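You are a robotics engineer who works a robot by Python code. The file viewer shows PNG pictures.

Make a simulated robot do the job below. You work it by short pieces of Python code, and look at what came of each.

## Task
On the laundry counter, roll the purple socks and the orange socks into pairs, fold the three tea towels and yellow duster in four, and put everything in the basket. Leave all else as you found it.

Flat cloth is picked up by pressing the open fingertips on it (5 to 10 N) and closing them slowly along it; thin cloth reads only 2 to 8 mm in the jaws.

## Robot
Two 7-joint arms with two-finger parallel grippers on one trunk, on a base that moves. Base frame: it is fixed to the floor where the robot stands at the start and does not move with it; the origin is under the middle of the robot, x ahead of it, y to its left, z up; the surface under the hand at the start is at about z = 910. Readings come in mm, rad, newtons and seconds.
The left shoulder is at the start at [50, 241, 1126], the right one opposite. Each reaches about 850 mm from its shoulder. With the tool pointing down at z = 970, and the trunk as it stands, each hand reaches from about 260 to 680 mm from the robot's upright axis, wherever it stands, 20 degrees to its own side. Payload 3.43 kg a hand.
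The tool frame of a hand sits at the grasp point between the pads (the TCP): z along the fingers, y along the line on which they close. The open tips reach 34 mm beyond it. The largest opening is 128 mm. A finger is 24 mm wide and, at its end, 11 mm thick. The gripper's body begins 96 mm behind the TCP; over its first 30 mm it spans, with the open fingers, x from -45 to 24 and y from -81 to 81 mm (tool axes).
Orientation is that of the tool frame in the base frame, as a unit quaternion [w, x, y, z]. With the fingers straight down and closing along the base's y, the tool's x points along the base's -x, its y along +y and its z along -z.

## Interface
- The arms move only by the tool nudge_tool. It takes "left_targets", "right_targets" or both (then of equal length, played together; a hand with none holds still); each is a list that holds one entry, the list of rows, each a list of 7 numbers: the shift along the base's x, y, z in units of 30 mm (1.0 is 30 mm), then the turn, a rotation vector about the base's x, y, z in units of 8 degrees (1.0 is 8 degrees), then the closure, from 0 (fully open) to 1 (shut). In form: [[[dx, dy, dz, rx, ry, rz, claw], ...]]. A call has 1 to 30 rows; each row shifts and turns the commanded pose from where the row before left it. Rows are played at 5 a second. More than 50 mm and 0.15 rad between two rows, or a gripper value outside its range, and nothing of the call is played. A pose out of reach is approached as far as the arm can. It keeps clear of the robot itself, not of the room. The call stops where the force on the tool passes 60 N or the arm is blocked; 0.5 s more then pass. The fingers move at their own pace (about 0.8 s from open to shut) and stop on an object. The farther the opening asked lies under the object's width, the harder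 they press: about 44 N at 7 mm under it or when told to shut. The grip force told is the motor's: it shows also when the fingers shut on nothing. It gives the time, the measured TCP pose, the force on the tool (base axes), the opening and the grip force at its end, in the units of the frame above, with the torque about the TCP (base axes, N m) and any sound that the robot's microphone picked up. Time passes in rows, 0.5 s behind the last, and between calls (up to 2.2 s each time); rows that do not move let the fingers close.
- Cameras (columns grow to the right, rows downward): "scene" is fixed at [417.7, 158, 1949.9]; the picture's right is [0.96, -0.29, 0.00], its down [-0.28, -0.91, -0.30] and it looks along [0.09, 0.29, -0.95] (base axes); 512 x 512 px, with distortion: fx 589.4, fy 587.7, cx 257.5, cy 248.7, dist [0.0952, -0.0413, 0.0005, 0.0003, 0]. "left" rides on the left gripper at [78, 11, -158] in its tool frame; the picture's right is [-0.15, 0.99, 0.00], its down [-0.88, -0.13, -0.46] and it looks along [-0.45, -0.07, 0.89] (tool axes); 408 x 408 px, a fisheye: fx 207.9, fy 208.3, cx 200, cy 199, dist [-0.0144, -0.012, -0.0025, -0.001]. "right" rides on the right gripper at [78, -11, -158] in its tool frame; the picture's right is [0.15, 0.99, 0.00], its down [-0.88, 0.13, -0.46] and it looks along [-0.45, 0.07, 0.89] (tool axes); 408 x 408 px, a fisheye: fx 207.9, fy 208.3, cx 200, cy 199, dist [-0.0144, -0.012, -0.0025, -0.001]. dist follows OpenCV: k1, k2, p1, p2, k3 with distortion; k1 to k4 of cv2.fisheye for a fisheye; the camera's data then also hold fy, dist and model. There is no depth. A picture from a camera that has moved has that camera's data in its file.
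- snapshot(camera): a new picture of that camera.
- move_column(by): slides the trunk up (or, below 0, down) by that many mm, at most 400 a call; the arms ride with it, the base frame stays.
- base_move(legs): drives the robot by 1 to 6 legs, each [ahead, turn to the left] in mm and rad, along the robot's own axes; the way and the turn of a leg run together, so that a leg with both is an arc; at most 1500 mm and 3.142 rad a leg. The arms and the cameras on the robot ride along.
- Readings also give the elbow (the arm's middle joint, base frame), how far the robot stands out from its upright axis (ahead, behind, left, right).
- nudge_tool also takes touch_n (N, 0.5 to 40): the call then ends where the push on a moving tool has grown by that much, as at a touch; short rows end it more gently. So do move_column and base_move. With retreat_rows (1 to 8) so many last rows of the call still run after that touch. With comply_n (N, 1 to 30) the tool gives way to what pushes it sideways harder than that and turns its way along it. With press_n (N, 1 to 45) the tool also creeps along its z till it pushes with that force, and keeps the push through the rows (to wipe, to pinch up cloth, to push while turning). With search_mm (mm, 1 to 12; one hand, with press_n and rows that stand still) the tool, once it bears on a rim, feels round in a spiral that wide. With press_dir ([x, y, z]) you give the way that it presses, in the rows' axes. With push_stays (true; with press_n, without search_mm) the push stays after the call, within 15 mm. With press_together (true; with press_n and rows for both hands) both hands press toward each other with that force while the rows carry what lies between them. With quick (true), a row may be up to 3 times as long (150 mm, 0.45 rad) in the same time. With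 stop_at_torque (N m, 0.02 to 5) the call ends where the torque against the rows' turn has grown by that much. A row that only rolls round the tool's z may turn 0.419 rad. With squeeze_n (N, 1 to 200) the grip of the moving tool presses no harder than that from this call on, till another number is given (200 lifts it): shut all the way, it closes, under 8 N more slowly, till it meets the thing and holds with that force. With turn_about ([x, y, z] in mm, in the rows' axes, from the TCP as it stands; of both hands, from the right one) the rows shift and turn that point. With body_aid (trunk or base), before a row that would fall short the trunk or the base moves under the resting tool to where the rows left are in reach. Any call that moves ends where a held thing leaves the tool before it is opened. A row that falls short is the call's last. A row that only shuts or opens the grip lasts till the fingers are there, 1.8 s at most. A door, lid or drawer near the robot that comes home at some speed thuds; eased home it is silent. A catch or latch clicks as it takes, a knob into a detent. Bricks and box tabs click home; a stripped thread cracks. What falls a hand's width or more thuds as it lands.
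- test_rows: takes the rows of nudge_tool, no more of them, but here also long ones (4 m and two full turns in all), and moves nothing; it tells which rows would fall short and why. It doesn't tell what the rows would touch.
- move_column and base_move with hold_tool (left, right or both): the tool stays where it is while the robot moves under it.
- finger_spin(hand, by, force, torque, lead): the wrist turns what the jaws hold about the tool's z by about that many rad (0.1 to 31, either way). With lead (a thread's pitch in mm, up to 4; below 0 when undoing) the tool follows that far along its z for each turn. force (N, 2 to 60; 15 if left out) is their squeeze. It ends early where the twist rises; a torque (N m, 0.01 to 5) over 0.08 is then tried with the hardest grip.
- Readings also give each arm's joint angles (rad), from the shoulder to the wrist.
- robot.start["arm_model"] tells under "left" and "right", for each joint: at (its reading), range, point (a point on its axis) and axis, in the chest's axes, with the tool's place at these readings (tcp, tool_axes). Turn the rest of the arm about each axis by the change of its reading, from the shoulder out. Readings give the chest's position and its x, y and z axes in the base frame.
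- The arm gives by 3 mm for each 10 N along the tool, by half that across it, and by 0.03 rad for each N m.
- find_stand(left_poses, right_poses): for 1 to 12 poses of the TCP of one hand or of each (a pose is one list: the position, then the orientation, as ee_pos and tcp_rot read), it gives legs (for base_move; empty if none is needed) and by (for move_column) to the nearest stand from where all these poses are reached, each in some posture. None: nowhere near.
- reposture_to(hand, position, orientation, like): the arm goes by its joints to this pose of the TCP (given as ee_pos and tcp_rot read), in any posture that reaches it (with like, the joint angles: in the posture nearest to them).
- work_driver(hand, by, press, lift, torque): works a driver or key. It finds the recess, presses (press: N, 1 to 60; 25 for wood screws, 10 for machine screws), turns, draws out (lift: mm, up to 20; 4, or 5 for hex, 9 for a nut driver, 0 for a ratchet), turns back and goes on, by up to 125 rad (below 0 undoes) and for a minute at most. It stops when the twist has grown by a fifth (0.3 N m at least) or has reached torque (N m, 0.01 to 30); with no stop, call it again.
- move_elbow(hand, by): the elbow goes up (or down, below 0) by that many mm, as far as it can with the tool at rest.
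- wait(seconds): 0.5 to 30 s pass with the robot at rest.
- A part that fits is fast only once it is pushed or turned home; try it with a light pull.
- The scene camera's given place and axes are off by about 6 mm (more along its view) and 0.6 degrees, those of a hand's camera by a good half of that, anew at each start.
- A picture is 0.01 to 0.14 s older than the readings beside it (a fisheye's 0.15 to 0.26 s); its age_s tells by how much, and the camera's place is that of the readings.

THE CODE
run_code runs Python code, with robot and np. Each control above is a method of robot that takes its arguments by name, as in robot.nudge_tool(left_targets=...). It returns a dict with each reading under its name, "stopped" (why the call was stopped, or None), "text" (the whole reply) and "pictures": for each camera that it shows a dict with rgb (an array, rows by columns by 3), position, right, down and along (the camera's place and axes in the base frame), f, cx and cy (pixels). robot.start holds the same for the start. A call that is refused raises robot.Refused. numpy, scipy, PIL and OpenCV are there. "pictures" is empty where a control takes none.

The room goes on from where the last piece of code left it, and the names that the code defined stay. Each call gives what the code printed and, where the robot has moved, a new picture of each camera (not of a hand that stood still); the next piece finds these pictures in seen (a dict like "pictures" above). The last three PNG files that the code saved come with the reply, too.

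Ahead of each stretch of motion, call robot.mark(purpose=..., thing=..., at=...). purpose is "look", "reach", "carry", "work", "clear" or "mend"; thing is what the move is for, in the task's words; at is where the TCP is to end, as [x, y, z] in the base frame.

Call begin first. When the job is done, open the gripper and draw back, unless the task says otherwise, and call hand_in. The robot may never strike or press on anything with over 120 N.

Request:
begin()

```text
The code runs in /workdir/runs/start0.
clock: 0.0
left_ee_pos: [305.7, 363.9, 1152.5]
left_tcp_rot: [0.0, 0.0, 1.0, 0.0]
left_wrist_force: [0.0, 0.0, 0.0]
left_moment: [0.0, 0.0, 0.0]
left_grip_width: 127.9
left_gripper_force: 0.1
left_joint angles: [0.141, 2.197, 0.361, 1.904, 2.344, -1.775, 0.489]
left_elbow: [42.0, 488.0, 1314.0]
right_ee_pos: [438.3, 40.3, 1126.0]
right_tcp_rot: [0.0, 0.0, 1.0, 0.001]
right_wrist_force: [0.0, 0.0, 0.0]
right_moment: [0.0, 0.0, 0.0]
right_grip_width: 127.9
right_gripper_force: 0.0
right_joint angles: [2.217, 0.002, -1.73, 1.145, 2.222, -1.703, 1.138]
right_elbow: [300.0, -222.0, 1310.0]
trunk travel left (down, up): [-297.0, 104.0]
robot x, y, heading: [-0.9, -2.1, 0.0]
stands out: [480.0, 280.0, 560.0, 290.0]
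chest position: [-0.0, -0.0, 1125.8]
chest axes: [[1.0, 0.0, 0.0], [0.0, 1.0, 0.0], [0.0, 0.0, 1.0]]
at 0 s; pictures: scene, right, left
```

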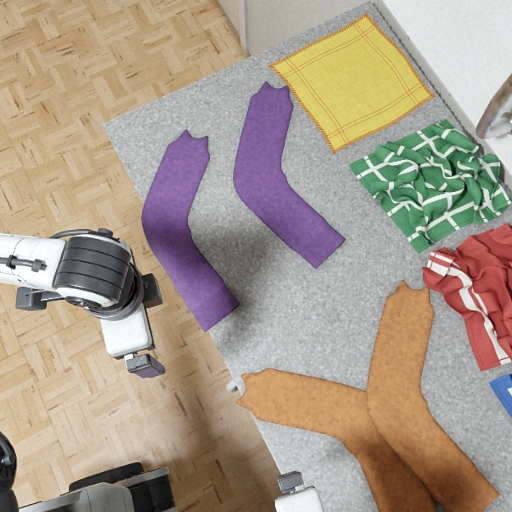

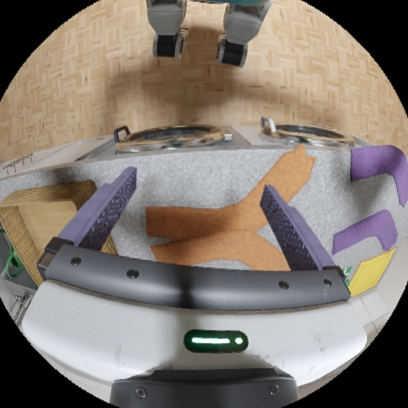

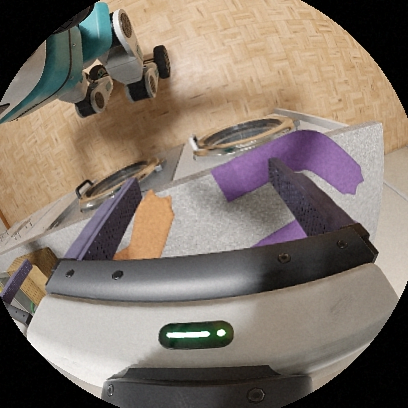

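```python
import cv2, json
from PIL import Image
print(robot.start.keys())
for k,v in robot.start['pictures'].items():
    print(k,{a:(b if a!='rgb' else b.shape) for a,b in v.items()})
print(robot.start['arm_model'])
print([m for m in dir(robot) if not m.startswith('_')])
```

```text
dict_keys(['stopped', 'text', 'clock', 'left_ee_pos', 'left_tcp_rot', 'left_wrist_force', 'left_moment', 'left_grip_width', 'left_gripper_force', 'left_joint angles', 'left_elbow', 'right_ee_pos', 'right_tcp_rot', 'right_wrist_force', 'right_moment', 'right_grip_width', 'right_gripper_force', 'right_joint angles', 'right_elbow', 'trunk travel left (down, up)', 'robot x, y, heading', 'stands out', 'chest position', 'chest axes', 'pictures', 'arm_model'])
scene {'position': array([ 417.7,  158. , 1949.9]), 'right': array([ 0.9569, -0.2904,  0.    ]), 'down': array([-0.2769, -0.9124, -0.3015]), 'along': array([ 0.0876,  0.2885, -0.9535]), 'f': 589.4, 'cx': 257.5, 'cy': 248.7, 'fy': 587.7, 'dist': array([ 0.0952, -0.0413,  0.0005,  0.0003,  0.    ]), 'model': 'radial', 'age_s': 0.094, 'rgb': (512, 512, 3)}
right {'position': array([ 361.1,   28.9, 1283.9]), 'right': array([-0.1473,  0.9891,  0.0016]), 'down': array([0.8803, 0.1303, 0.4563]), 'along': array([ 0.4512,  0.0685, -0.8898]), 'f': 207.9, 'cx': 200.0, 'cy': 199.0, 'fy': 208.3, 'dist': array([-0.0144, -0.012 , -0.0025, -0.001 ]), 'model': 'fisheye', 'age_s': 0.177, 'rgb': (408, 408, 3)}
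left {'position': array([ 228.3,  375. , 1311.2]), 'right': array([1.454e-01, 9.894e-01, 4.000e-04]), 'down': array([ 0.8805, -0.1295,  0.456 ]), 'along': array([ 0.4512, -0.066 , -0.89  ]), 'f': 207.9, 'cx': 200.0, 'cy': 199.0, 'fy': 208.3, 'dist': array([-0.0144, -0.012 , -0.0025, -0.001 ]), 'model': 'fisheye', 'age_s': 0.18, 'rgb': (408, 408, 3)}
{'left': {'at': [0.14067, 2.19719, 0.36163, 1.90363, 2.34398, -1.775, 0.48939], 'range': [[-1.15192, 2.96706], [-0.40143, 2.56563], [-2.56563, 2.56563], [0.03491, 2.51327], [-2.86234, 2.86234], [-2.00713, 2.00713], [-3.00197, 3.00197]], 'point': [[50.0, 176.7, 0.0], [50.0, 241.1, 0.0], [42.4, 316.5, 54.0], [42.2, 488.1, 188.2], [129.4, 457.9, 221.4], [305.7, 363.9, 262.7], [305.7, 363.9, 207.7]], 'axis': [[0.0, -1.0, 0.0], [0.9901, 0.0, 0.1402], [0.0822, -0.8102, -0.5804], [0.4565, 0.5483, -0.7007], [-0.8641, 0.4607, -0.2025], [-0.4704, -0.8824, -0.0003], [0.0001, -0.0004, 1.0]], 'slides': [False, False, False, False, False, False, False], 'tcp': [305.7, 364.0, 26.7], 'tool_axes': [[-1.0, 0.0004, 0.0001], [0.0004, 1.0, 0.0004], [-0.0001, 0.0004, -1.0]]}, 'right': {'at': [2.21622, 0.00105, -1.72892, 1.14563, 2.22128, -1.70362, 1.13761], 'range': [[-1.15192, 2.96706], [-0.40143, 2.56563], [-2.56563, 2.56563], [0.03491, 2.51327], [-2.86234, 2.86234], [-2.00713, 2.00713], [-3.00197, 3.00197]], 'point': [[50.0, -176.8, 0.0], [50.0, -241.2, 0.0], [124.3, -241.2, 55.9], [299.6, -221.7, 184.0], [353.3, -143.5, 208.8], [438.3, 39.9, 236.2], [438.3, 40.0, 181.2]], 'axis': [[0.0, -1.0, 0.0], [0.6015, 0.0, -0.7989], [0.7989, -0.001, 0.6015], [-0.5939, 0.1575, 0.789], [0.4165, 0.8992, 0.134], [0.9074, -0.4202, -0.0007], [0.0, 0.0017, -1.0]], 'slides': [False, False, False, False, False, False, False], 'tcp': [438.3, 40.3, 0.2], 'tool_axes':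 [[-1.0, 0.0004, 0.0], [0.0004, 1.0, 0.0017], [0.0, 0.0017, -1.0]]}}
['Refused', 'start']
at 0 s; pictures: none, as the robot has not moved
```

```python
from scipy.spatial.transform import Rotation as Rot
from PIL import ImageDraw
def proj(c,P):
    P=np.asarray(P,float); d=P-np.asarray(c['position'])
    x=d@np.asarray(c['right']); y=d@np.asarray(c['down']); z=d@np.asarray(c['along'])
    k=c['dist']
    if c['model']=='fisheye':
        r=np.hypot(x,y); th=np.arctan2(r,z)
        td=th*(1+k[0]*th**2+k[1]*th**4+k[2]*th**6+k[3]*th**8)
        s=td/np.maximum(r,1e-9)
        u=c['f']*x*s+c['cx']; v=c['fy']*y*s+c['cy']
        bad=th>1.35
    else:
        a=x/z;b=y/z;r2=a*a+b*b
        s=1+k[0]*r2+k[1]*r2**2+k[4]*r2**3
        u=c['f']*(a*s+2*k[2]*a*b+k[3]*(r2+2*a*a))+c['cx']
        v=c['fy']*(b*s+k[2]*(r2+2*b*b)+2*k[3]*a*b)+c['cy']
        bad=(z<=0)|(r2>1.0)
    u=np.where(bad,-10,u); v=np.where(bad,-10,v)
    return np.stack([u,v],-1)
def ray(c,uv):
    uv=np.asarray(uv,float).reshape(-1,1,2)
    K=np.array([[c['f'],0,c['cx']],[0,c['fy'],c['cy']],[0,0,1]])
    if c['model']=='fisheye':
        n=cv2.fisheye.undistortPoints(uv,K,np.asarray(c['dist'],float).reshape(4,1)).reshape(-1,2)
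    else:
        n=cv2.undistortPoints(uv,K,np.asarray(c['dist'],float)).reshape(-1,2)
    d=n[:,:1]*np.asarray(c['right'])+n[:,1:]*np.asarray(c['down'])+np.asarray(c['along'])
    return d/np.linalg.norm(d,axis=1,keepdims=True)
def back(c,uv,z=910):
    d=ray(c,uv); p=np.asarray(c['position'])
    return p+d*((z-p[2])/d[:,2])[:,None]
def topview(c,x0,x1,y0,y1,z=910,s=1.0,grid=50,name=None,marks=None):
    # picture: up = +x, left = +y
    xs=np.arange(x1,x0,-1/s); ys=np.arange(y1,y0,-1/s)
    X,Y=np.meshgrid(xs,ys,indexing='ij')
    uv=proj(c,np.stack([X,Y,np.full_like(X,z)],-1)).astype(np.float32)
    im=cv2.remap(np.ascontiguousarray(c['rgb']),uv[...,0],uv[...,1],cv2.INTER_CUBIC)
    I=Image.fromarray(im).convert('RGBA')
    if grid:
        O=Image.new('RGBA',I.size,(0,0,0,0)); D=ImageDraw.Draw(O)
        for x in np.arange(np.ceil(x0/grid)*grid,x1,grid):
            r=(x1-x)*s; D.line([(0,r),(I.size[0],r)],fill=(0,255,255,70)); D.text((2,r-10),str(int(x)),fill=(0,0,255,255))
        for y in np.arange(np.ceil(y0/grid)*grid,y1,grid):
            r=(y1-y)*s; D.line([(r,0),(r,I.size[1])],fill=(0,255,255,70)); D.text((r+2,2),str(int(y)),fill=(255,0,0,255))
        I=Image.alpha_composite(I,O)
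    I=I.convert('RGB')
    if marks is not None:
        D=ImageDraw.Draw(I)
        for m in marks:
            u=(y1-m[1])*s; v=(x1-m[0])*s
            D.ellipse([u-3,v-3,u+3,v+3],outline=(255,0,0))
    if name: I.save(name)
    return I
def big(c,name,k=2,box=None):
    I=Image.fromarray(c['rgb'])
    if box: I=I.crop(box)
    I.resize((int(I.size[0]*k),int(I.size[1]*k)),Image.BICUBIC).save(name)
P0=robot.start['pictures']
topview(P0['scene'],250,1150,-200,1000,s=0.9,name='a.png')
topview(P0['right'],200,1100,-900,700,s=0.7,grid=100,name='b.png')
big(P0['right'],'c.png',2.5)
```

```text
at 0 s; pictures: a.png, b.png, c.png
```

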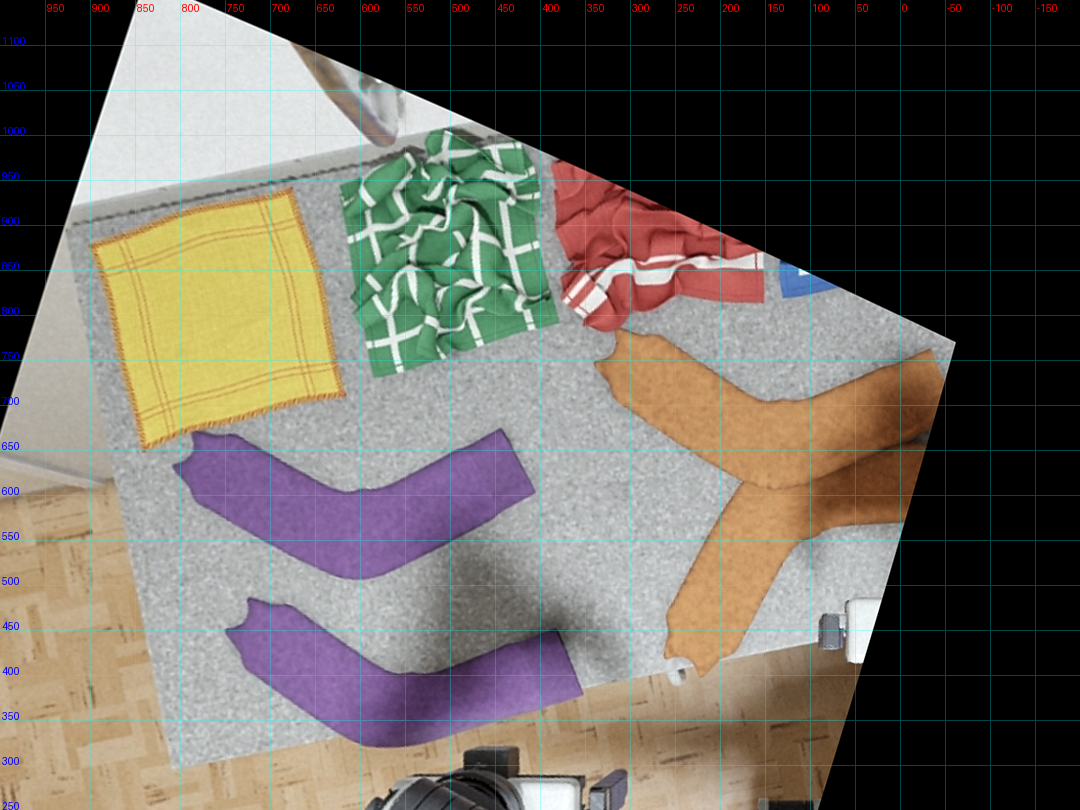

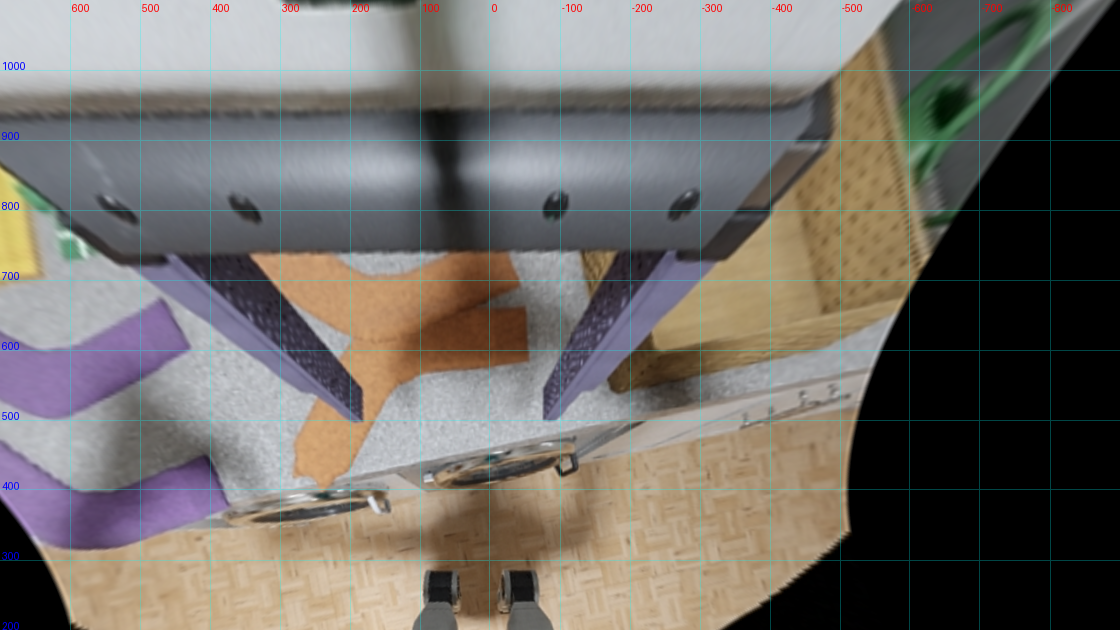

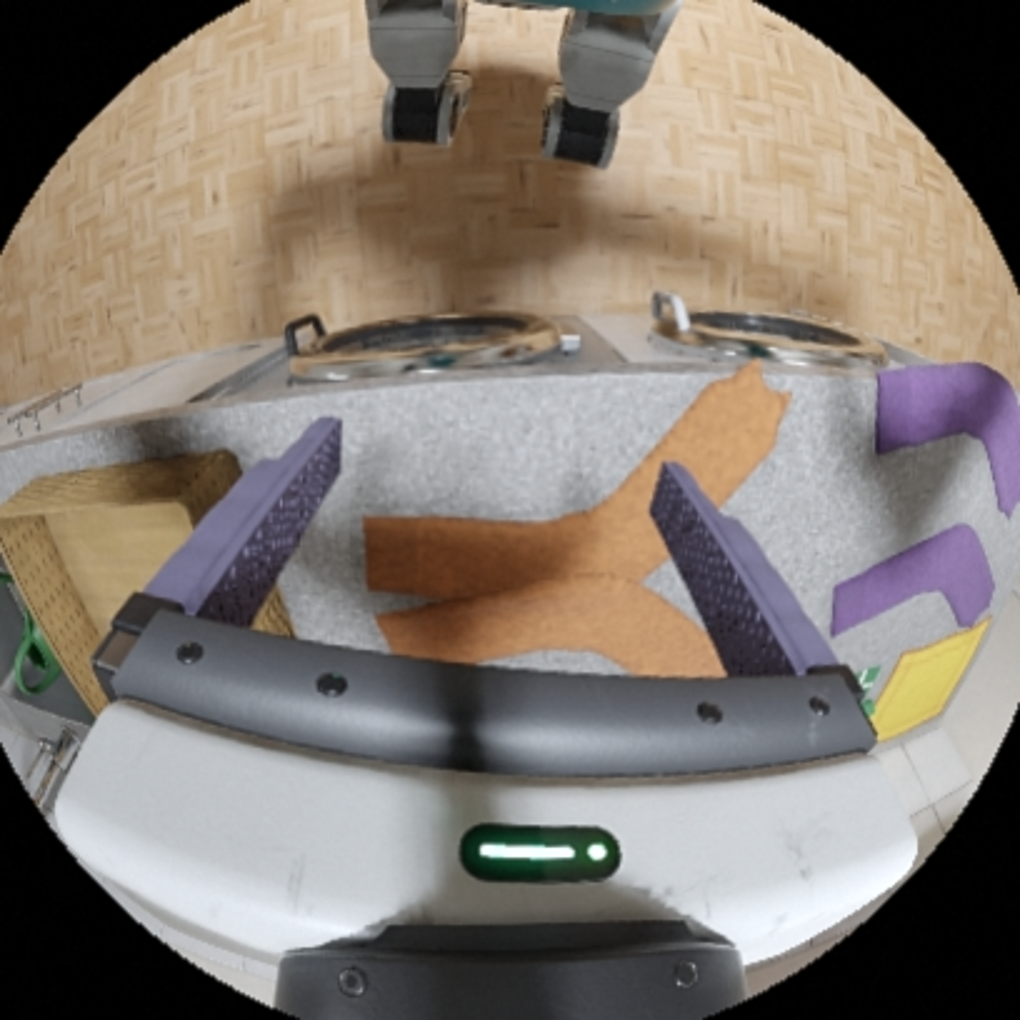

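```python
import time
big(P0['left'],'a.png',2.5)
big(P0['scene'],'b.png',2)
print(back(P0['scene'],[[104,124],[370,2],[280,480],[222,356]]))
for z in (0,60,120):
    print(z,back(P0['right'],[[168,57],[233,66]],z), back(P0['left'],[[168,70],[150,108],[100,112]],z))
def tri(obs):
    A=np.zeros((3,3));b=np.zeros(3)
    for c,uv in obs:
        d=ray(c,[uv])[0];M=np.eye(3)-np.outer(d,d);A+=M;b+=M@np.asarray(c['position'])
    p=np.linalg.solve(A,b)
    res=[np.linalg.norm(np.cross(ray(c,[uv])[0],p-np.asarray(c['position']))) for c,uv in obs]
    return p.round(1),np.round(res,1)
print('handle',tri([(P0['right'],(116,130)),(P0['left'],(78,186))]))
print('cuff',tri([(P0['right'],(351,181)),(P0['left'],(227,200)),(P0['scene'],(240,305))]))
print(robot.find_stand(left_poses=[[700,700,944,0,0,1,0]],right_poses=[[700,300,944,0,0,1,0]]))
```

```text
[[299.64884304 806.62908231 910.        ]
 [895.96070858 923.78514855 910.        ]
 [433.36208855  83.67698261 910.        ]
 [396.85831105 302.34071594 910.        ]]
0 [[ 104.58537356 -199.38611856    0.        ]
 [ 106.66170863  191.22065526    0.        ]] [[  -3.35745238  213.27518134    0.        ]
 [ 217.08767878   61.4881536     0.        ]
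 [ 154.36140177 -285.8015657     0.        ]]
60 [[ 116.57297196 -188.71771206   60.        ]
 [ 118.55227447  183.63498713   60.        ]] [[   7.24310218  220.67564589   60.        ]
 [ 217.60075022   75.83433327   60.        ]
 [ 157.74480315 -255.56354408   60.        ]]
120 [[ 128.56057036 -178.04930555  120.        ]
 [ 130.44284031  176.04931899  120.        ]] [[  17.84365674  228.07611044  120.        ]
 [ 218.11382166   90.18051294  120.        ]
 [ 161.12820453 -225.32552247  120.        ]]
handle (array([ 512.8, -315.6,  425.5]), array([5.8, 5.8]))
cuff (array([447.2, 394. , 914.2]), array([ 7.2, 11. , 15.3]))
{'stopped': None, 'text': 'legs: None\nby: None', 'legs': None, 'by': None, 'pictures': {}}
at 0 s; pictures: scene, a.png, b.png
```

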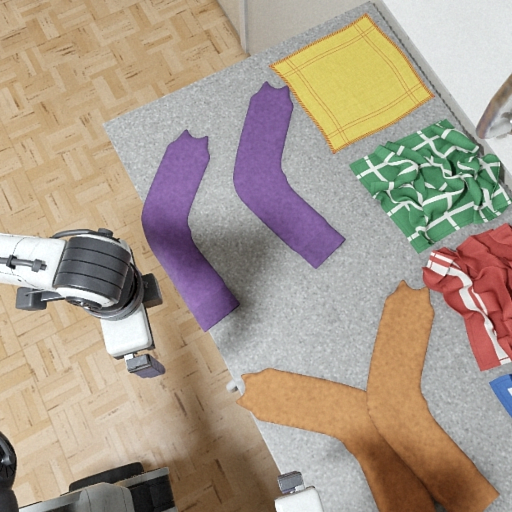

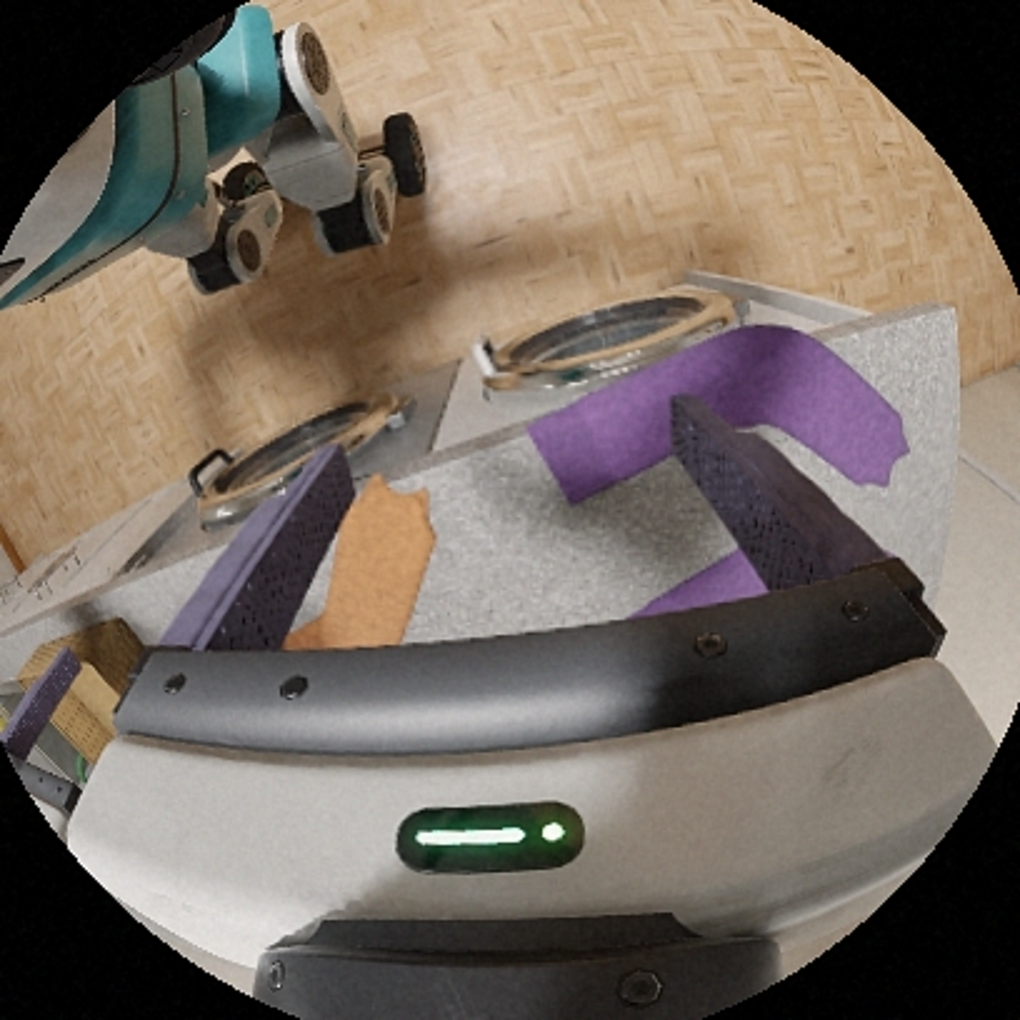

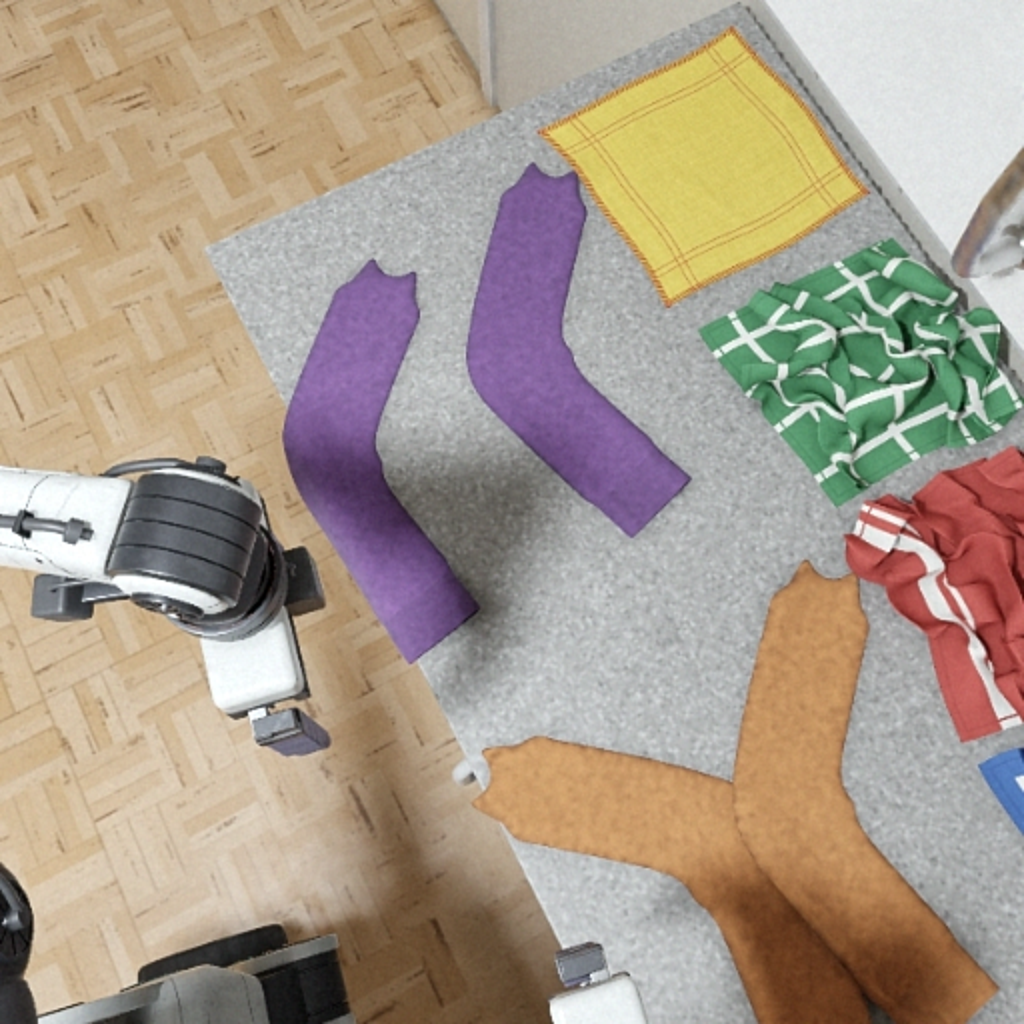

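```python
PHI=np.radians(11.0)
RC=Rot.from_euler('z',PHI)
def W(p): return RC.apply(np.asarray(p,float))        # counter (u,s,z) -> base
def C(p): return RC.inv().apply(np.asarray(p,float))  # base -> counter
def q2R(q): return Rot.from_quat([q[1],q[2],q[3],q[0]])
def R2q(R):
    q=R.as_quat(); return [float(q[3]),float(q[0]),float(q[1]),float(q[2])]
DOWN=q2R([0,0,1,0])
def ori(yaw=0,pitch=0,roll=0):
    # yaw: about z from the counter frame; pitch>0: fingers point ahead (about closing axis); roll>0: fingers point to the left
    return RC*Rot.from_euler('z',yaw,degrees=True)*Rot.from_euler('x',roll,degrees=True)*Rot.from_euler('y',-pitch,degrees=True)*DOWN
def cview(c,u0,u1,s0,s1,z=912,k=1.0,grid=50,name=None,marks=None):
    us=np.arange(u1,u0,-1/k); ss=np.arange(s1,s0,-1/k)
    U,S=np.meshgrid(us,ss,indexing='ij')
    P=W(np.stack([U,S,np.full_like(U,z)],-1).reshape(-1,3)).reshape(U.shape+(3,))
    uv=proj(c,P).astype(np.float32)
    im=cv2.remap(np.ascontiguousarray(c['rgb']),uv[...,0],uv[...,1],cv2.INTER_CUBIC)
    I=Image.fromarray(im).convert('RGBA')
    if grid:
        O=Image.new('RGBA',I.size,(0,0,0,0)); D=ImageDraw.Draw(O)
        for x in np.arange(np.ceil(u0/grid)*grid,u1,grid):
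            r=(u1-x)*k; D.line([(0,r),(I.size[0],r)],fill=(0,255,255,70)); D.text((2,r-10),str(int(x)),fill=(0,0,255,255))
        for y in np.arange(np.ceil(s0/grid)*grid,s1,grid):
            r=(s1-y)*k; D.line([(r,0),(r,I.size[1])],fill=(0,255,255,70)); D.text((r+2,2),str(int(y)),fill=(255,0,0,255))
        I=Image.alpha_composite(I,O)
    I=I.convert('RGB')
    if marks is not None:
        D=ImageDraw.Draw(I)
        for m in marks:
            a=(s1-m[1])*k; b=(u1-m[0])*k
            D.ellipse([a-3,b-3,a+3,b+3],outline=(255,0,0))
    if name: I.save(name)
    return I
ST=dict(robot.start)
def tool(h,st=None):
    st=st or ST
    return np.array(st[h+'_ee_pos'],float),q2R(st[h+'_tcp_rot'])
ims=[]
for h in ('left','right'):
    p,R=tool(h); c=P0[h]
    pts=[[x,y,z] for x in(-12,12) for y in(-75,-64,64,75) for z in(34,)]+[[x,y,0] for x in (-12,12) for y in (-64,64)]
    uv=proj(c,p+R.apply(pts))
    I=Image.fromarray(c['rgb']).crop((80,130,330,280)).resize((1000,600),Image.BICUBIC); D=ImageDraw.Draw(I)
    for a,b in uv:
        a=(a+.5-80)*4;b=(b+.5-130)*4; D.ellipse([a-3,b-3,a+3,b+3],outline=(255,0,0))
    ims.append(np.array(I))
Image.fromarray(np.vstack(ims)).save('a.png')
cview(P0['scene'],380,1120,-260,780,k=1.1,name='b.png')
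print('knee',tri([(P0['right'],(208,5)),(P0['left'],(58,98))]))
print('caster L',tri([(P0['right'],(233,66)),(P0['left'],(140,101))]))
print('caster R',tri([(P0['right'],(166,57)),(P0['left'],(86,117))]))
for n,c,uv in [('s',P0['scene'],(240,305)),('r',P0['right'],(351,181)),('l',P0['left'],(228,200))]: print(n,C(back(c,[uv],912)))
```

```text
knee (array([121.4,  11.1, 829.8]), array([1.6, 1.6]))
caster L (array([187.7, 133.1, 442.6]), array([6.9, 6.9]))
caster R (array([ 188.5, -129.1,  455.9]), array([8., 8.]))
s [[516.4017435  286.39483118 912.        ]]
r [[518.66469003 313.22648727 912.        ]]
l [[511.19315204 313.56317301 912.        ]]
at 0 s; pictures: a.png, b.png
```

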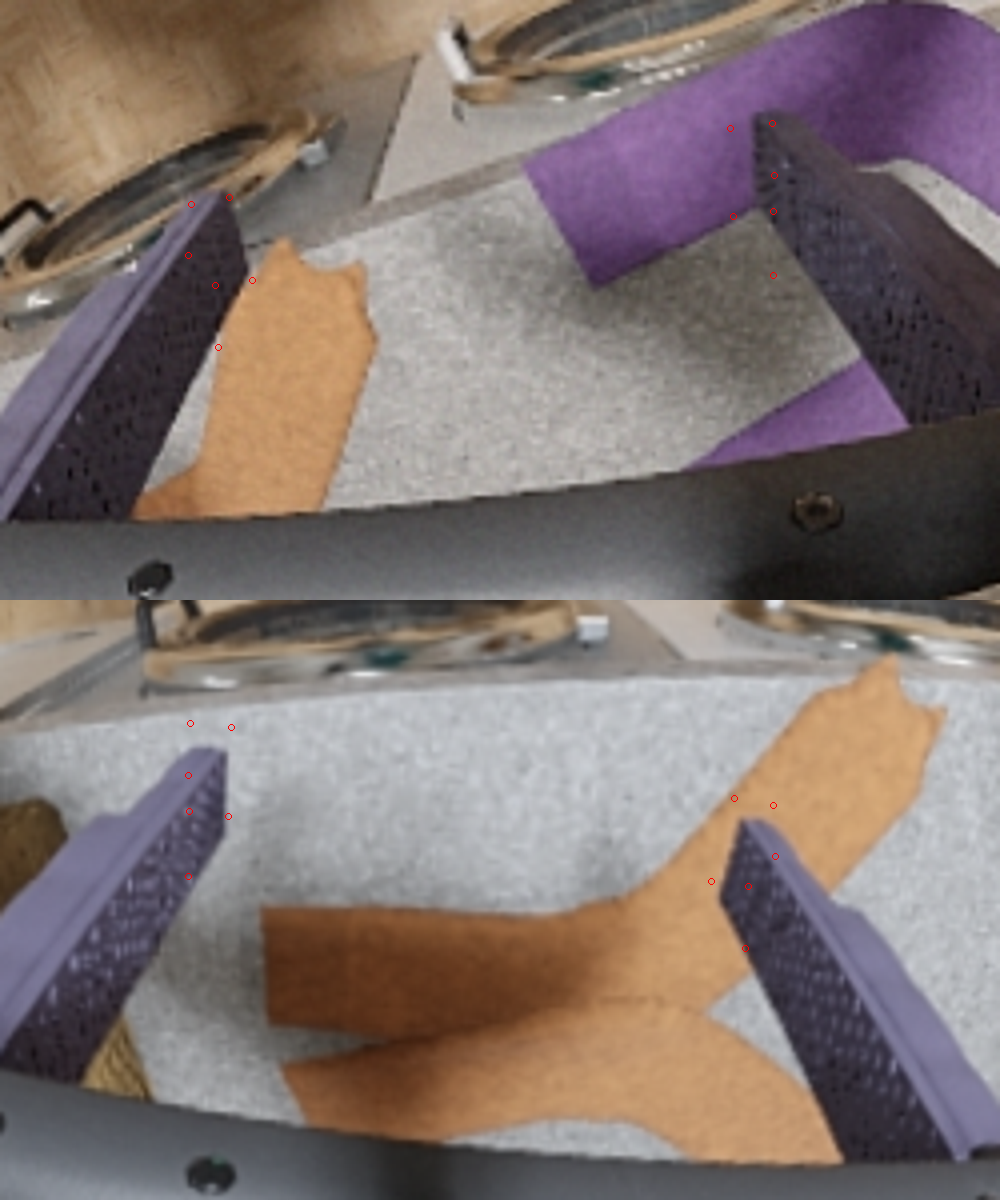

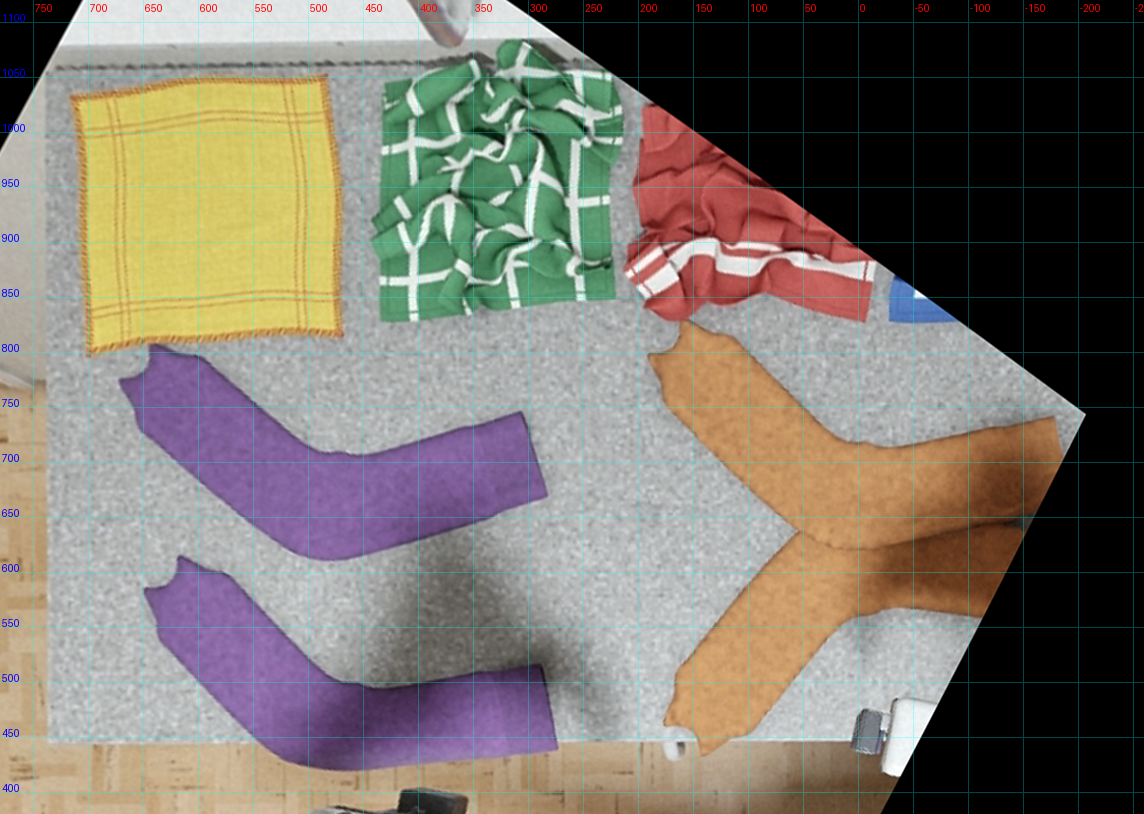

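```python
def zoom(c,box,k=5,pts=None,step=10):
    I=Image.fromarray(c['rgb']).crop(box); I=I.resize((I.size[0]*k,I.size[1]*k),Image.BICUBIC).convert('RGBA')
    O=Image.new('RGBA',I.size,(0,0,0,0)); D=ImageDraw.Draw(O)
    for x in range((box[0]//step+1)*step,box[2],step):
        a=(x+.5-box[0])*k; D.line([(a,0),(a,I.size[1])],fill=(0,255,255,45)); D.text((a+1,1),str(x),fill=(255,0,0,255))
    for y in range((box[1]//step+1)*step,box[3],step):
        a=(y+.5-box[1])*k; D.line([(0,a),(I.size[0],a)],fill=(0,255,255,45)); D.text((1,a-9),str(y),fill=(0,0,255,255))
    if pts is not None:
        for a,b in pts:
            a=(a+.5-box[0])*k;b=(b+.5-box[1])*k; D.ellipse([a-3,b-3,a+3,b+3],outline=(255,0,0,255))
    return Image.alpha_composite(I,O).convert('RGB')
c=P0['scene']; pts=[]
for h in ('left','right'):
    p,R=tool(h)
    pts+=list(proj(c,p+R.apply([[x,y,34] for x in(-12,12) for y in(-75,-64,64,75)]+[[x,y,-96] for x in(-45,24) for y in(-81,81)])))
zoom(c,(90,260,340,512),4,pts).save('a.png')
zoom(P0['right'],(130,125,408,300),4).save('b.png')
zoom(P0['left'],(110,110,400,270),4).save('c.png')
```

```text
at 0 s; pictures: a.png, b.png, c.png
```

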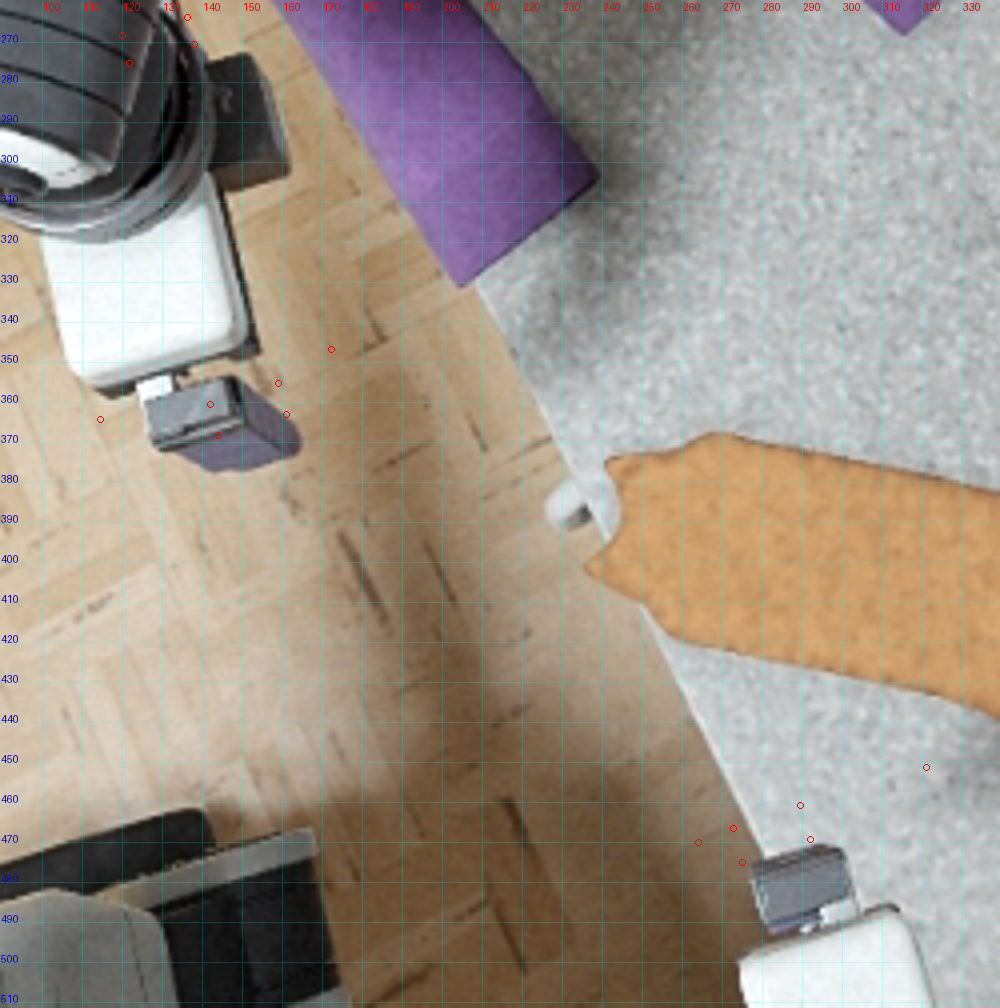

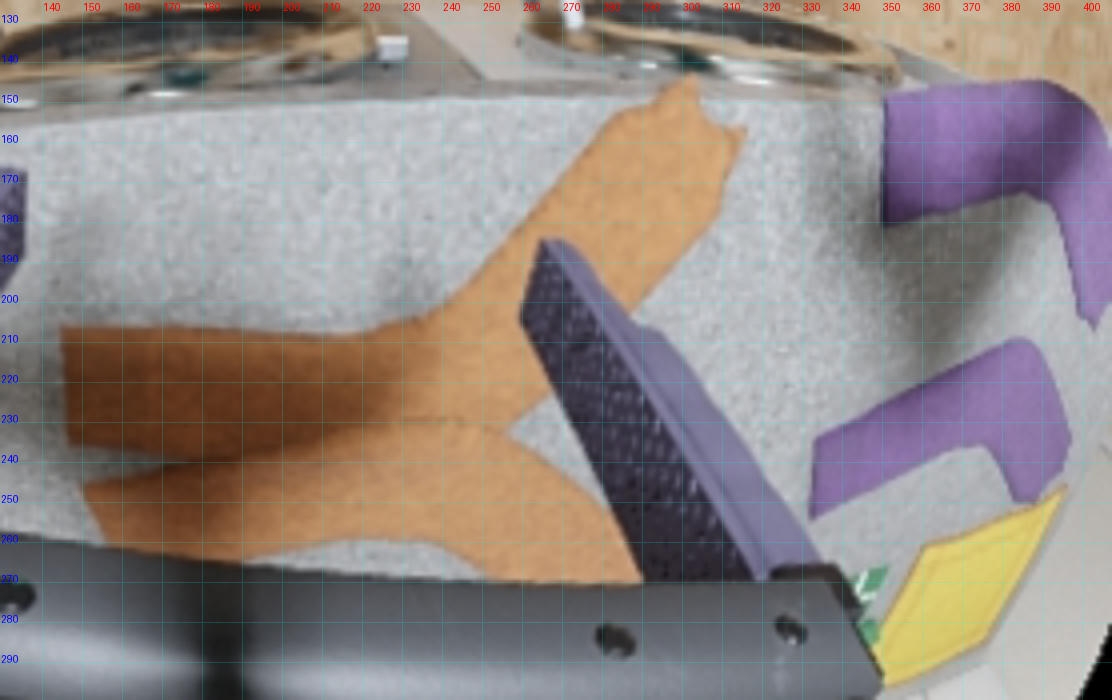

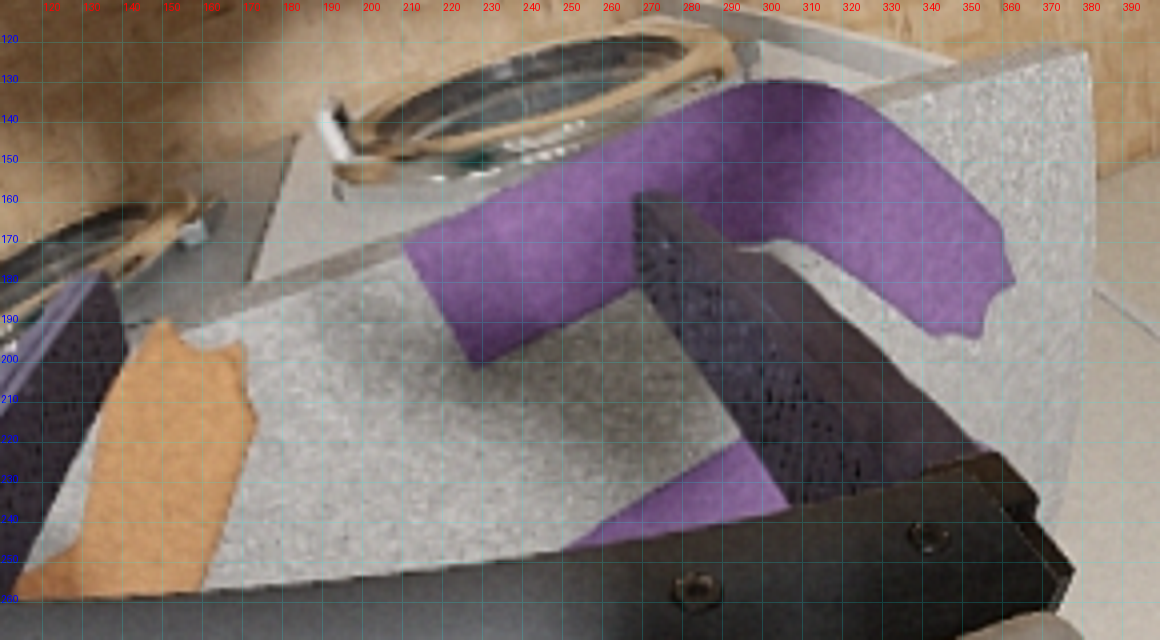

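```python
from scipy.optimize import least_squares
CAL={k:np.zeros(6) for k in('scene','left','right')}
def corr(c,name,x=None):
    x=CAL[name] if x is None else x
    M=np.stack([c['right'],c['down'],c['along']],1)
    M2=M@Rot.from_rotvec(x[3:]).as_matrix()
    d=dict(c); d['position']=np.asarray(c['position'])+M@x[:3]
    d['right'],d['down'],d['along']=M2[:,0],M2[:,1],M2[:,2]
    return d
S,L,Rr=[(n,P0[n]) for n in('scene','left','right')]
FEAT=[ # features on the counter: list of (cam, uv)
 [(S,(239.3,303.7)),(Rr,(350,181.2)),(L,(227.5,201.7))],
 [(S,(204.3,331.5)),(Rr,(351,149)),(L,(210,170))],
 [(S,(235,401.3)),(Rr,(302.5,142.8)),(L,(151,188.7))],
 [(S,(240.5,373.8)),(Rr,(316,156.5)),(L,(169.7,195.3))],
 [(S,(315.7,268.5)),(Rr,(333,234.3)),(L,(295,219.3))],
 [(S,(345.2,239.3)),(Rr,(331.5,254.8))],
 [(S,(367,389.5)),(Rr,(256.5,232))],
 [(S,(102.8,124.2)),(L,(381,122.3))],
 [(S,(186.8,129.5)),(L,(363,179.7))],
 [(S,(207.3,135.7)),(L,(354,194))],
 [(S,(268.8,65.7)),(Rr,(396,246))],
 [(S,(333.7,153.2)),(Rr,(360.3,261))],
]
pl,Rl=tool('left'); pr,Rrr=tool('right')
KNOWN=[(Rr,pr+Rrr.apply([0,64,34]),(262,194.4),1.0),(Rr,pr+Rrr.apply([0,-64,34]),(136.2,178),1.0),
       (L,pl+Rl.apply([0,64,34]),(268.2,170),1.0),(L,pl+Rl.apply([0,-64,34]),(139,187.7),1.0),
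       (S,pl+Rl.apply([-12,-73,34]),(164,372),2.5)]
ZC=[910,4.0]
def calib():
    names=['scene','left','right']
    X0=[back(f[0][0][1],[f[0][1]],912)[0][:2] for f in FEAT]
    def res(x):
        cal={n:x[6*i:6*i+6] for i,n in enumerate(names)}; z=x[18]; r=[]
        for j,f in enumerate(FEAT):
            P=np.r_[x[19+2*j:21+2*j],z+2]
            for (n,c),uv in f: r+=list((proj(corr(c,n,cal[n]),P)-uv)/0.8)
        for (n,c),P,uv,sg in KNOWN: r+=list((proj(corr(c,n,cal[n]),P)-uv)/sg)
        r+=list(cal['scene']/np.r_[6,6,10,[np.radians(.6)]*3])
        for n in('left','right'): r+=list(cal[n]/np.r_[3.5,3.5,4,[np.radians(.4)]*3])
        r.append((z-ZC[0])/ZC[1])
        return np.array(r)
    s=least_squares(res,np.r_[np.zeros(18),910,np.ravel(X0)],x_scale='jac')
    for i,n in enumerate(names):
        CAL[n]=s.x[6*i:6*i+6]; print(n,CAL[n][:3].round(1),np.degrees(CAL[n][3:]).round(2))
    print('z',s.x[18],'rms',np.sqrt(np.mean(s.fun**2)),'max',np.abs(s.fun).max())
    return s
s=calib()
sc=corr(P0['scene'],'scene')
print(back(sc,[[102.8,124.2],[370,2],[280,480],[222,356]],910))
print(C(back(sc,[[102.8,124.2],[370,2],[280,480],[222,356]],910)))
cview(sc,380,1120,-260,780,k=1.1,name='a.png')
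cview(corr(P0['right'],'right'),380,1120,-760,280,k=1.1,name='b.png')
```

```text
scene [-17.1  -3.1  -3.3] [ 1.32  0.41 -1.2 ]
left [ 0.3 -3.1  6.3] [-1.3  -1.13  1.85]
right [-2.5 -8.   3.6] [-1.03  0.65 -0.45]
z 897.9625692750798 rms 6.4448411365274145 max 37.620095441953936
[[288.27596721 839.41342955 910.        ]
 [899.25759256 979.48327035 910.        ]
 [438.91197433 109.77481913 910.        ]
 [398.34285663 328.94372758 910.        ]]
[[ 443.14715894  768.9853929   910.        ]
 [1069.62991658  789.90096608  910.        ]
 [ 451.7939481    24.00959363  910.        ]
 [ 453.78959859  246.89270453  910.        ]]
at 0 s; pictures: a.png, b.png
```

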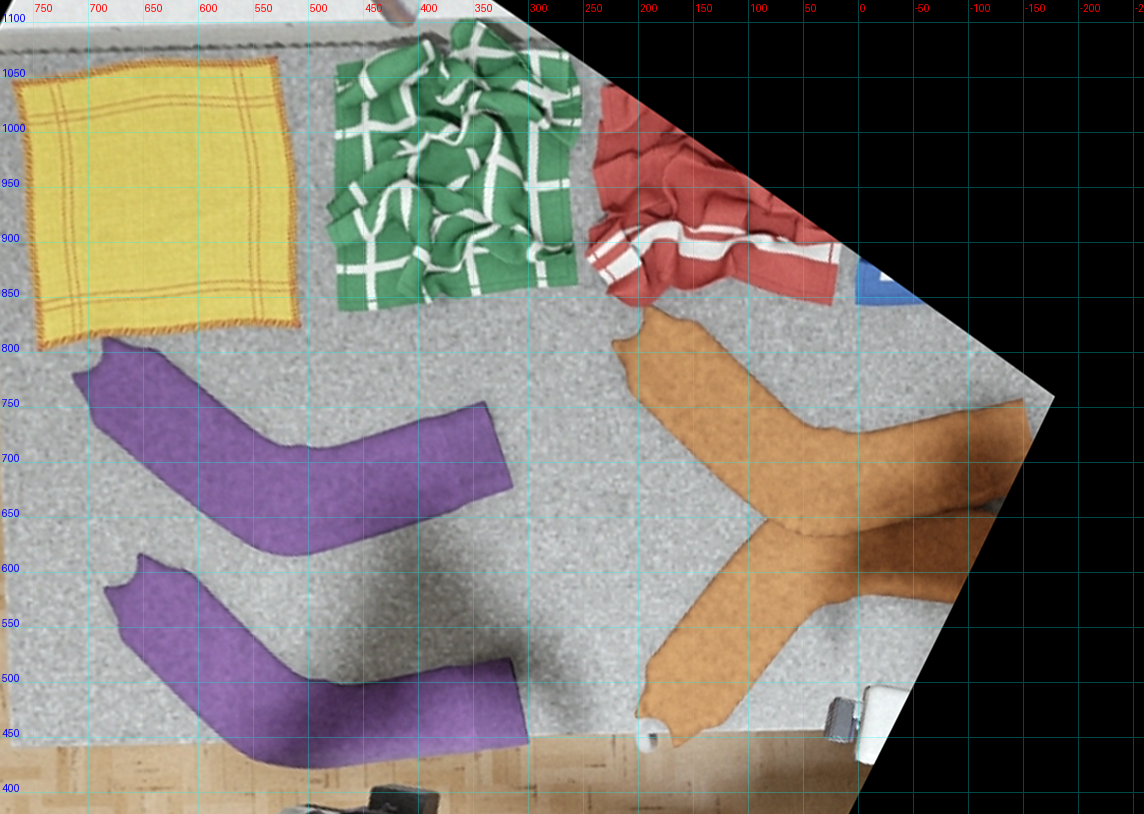

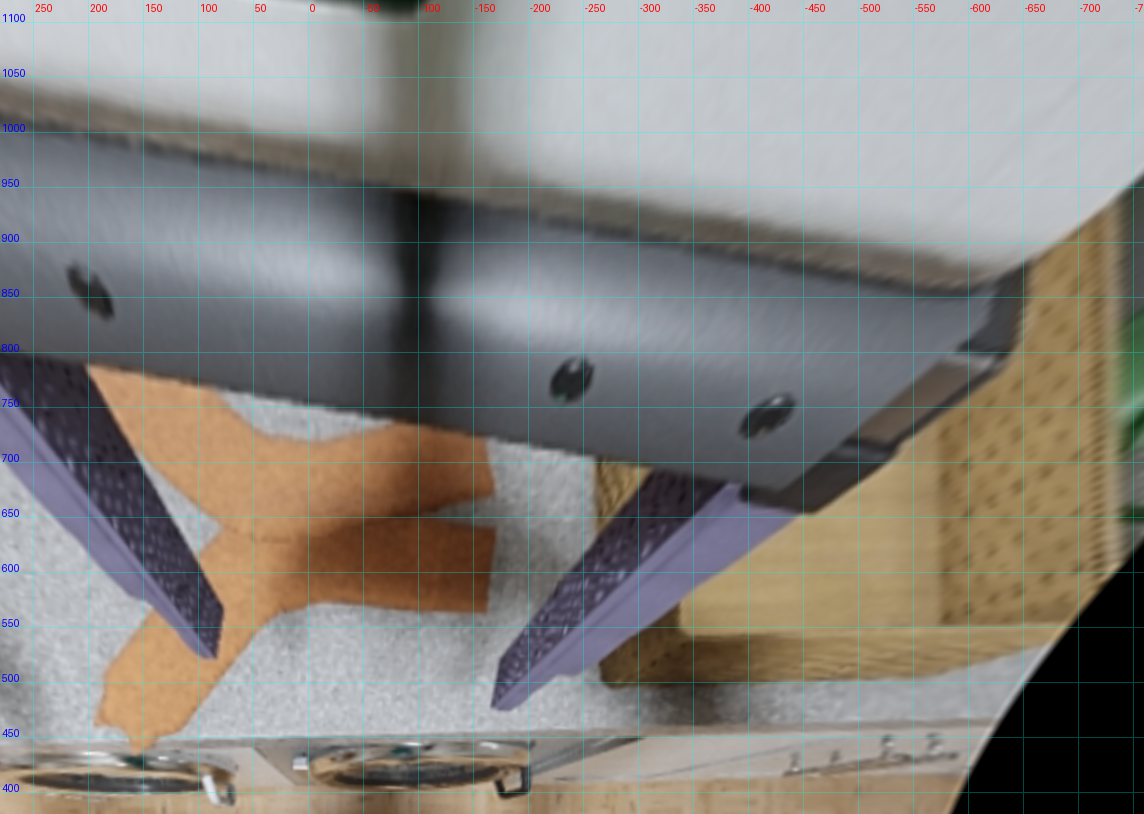

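```python
FEAT[4]=FEAT[4][:2]
s=calib()
print(s.fun.round(1))
sc=corr(P0['scene'],'scene')
print(C(back(sc,[[102.8,124.2],[370,2],[280,480],[222,356]],910)))
cview(sc,380,1120,-260,780,k=1.1,name='a.png')
```

```text
scene [ 0.4 -2.8  3.7] [ 0.63 -0.61 -0.3 ]
left [-1.1  1.1  8.9] [-0.09 -0.38  0.2 ]
right [-0.7 -4.8  1.8] [0.02 0.07 0.13]
z 907.1848801741314 rms 0.5760395721235803 max 2.228476899373574
[ 0.7  0.1 -0.7 -0.3  0.6 -0.9 -0.3 -0.4 -0.3 -0.5 -0.1  0.6  0.4 -0.2
  1.1 -0.1 -1.1  0.2  0.2  0.8  0.4  0.4  0.7 -0.4  0.1 -0.   0.1 -0.2
  0.3 -0.1  0.  -0.7 -0.9 -0.  -0.6  1.3 -0.4 -0.1 -0.4  0.4 -0.5 -0.1
 -0.4  0.6  0.2  0.1  0.2 -0.3  0.1  0.1  0.5  0.  -0.3  0.  -0.2  0.5
 -0.8 -0.2  0.6 -0.5 -0.7 -0.   0.7  0.1  0.6 -0.7  0.1 -0.5  0.4  1.1
 -1.  -0.5 -0.3  0.3  2.2 -0.2 -1.   0.5 -0.2 -1.4  0.4  0.1  0.2  0.3
 -0.7]
[[ 440.04695996  756.95437087  910.        ]
 [1052.97374397  761.61286813  910.        ]
 [ 441.63044126   17.14469907  910.        ]
 [ 445.70600612  238.46907099  910.        ]]
at 0 s; pictures: a.png
```

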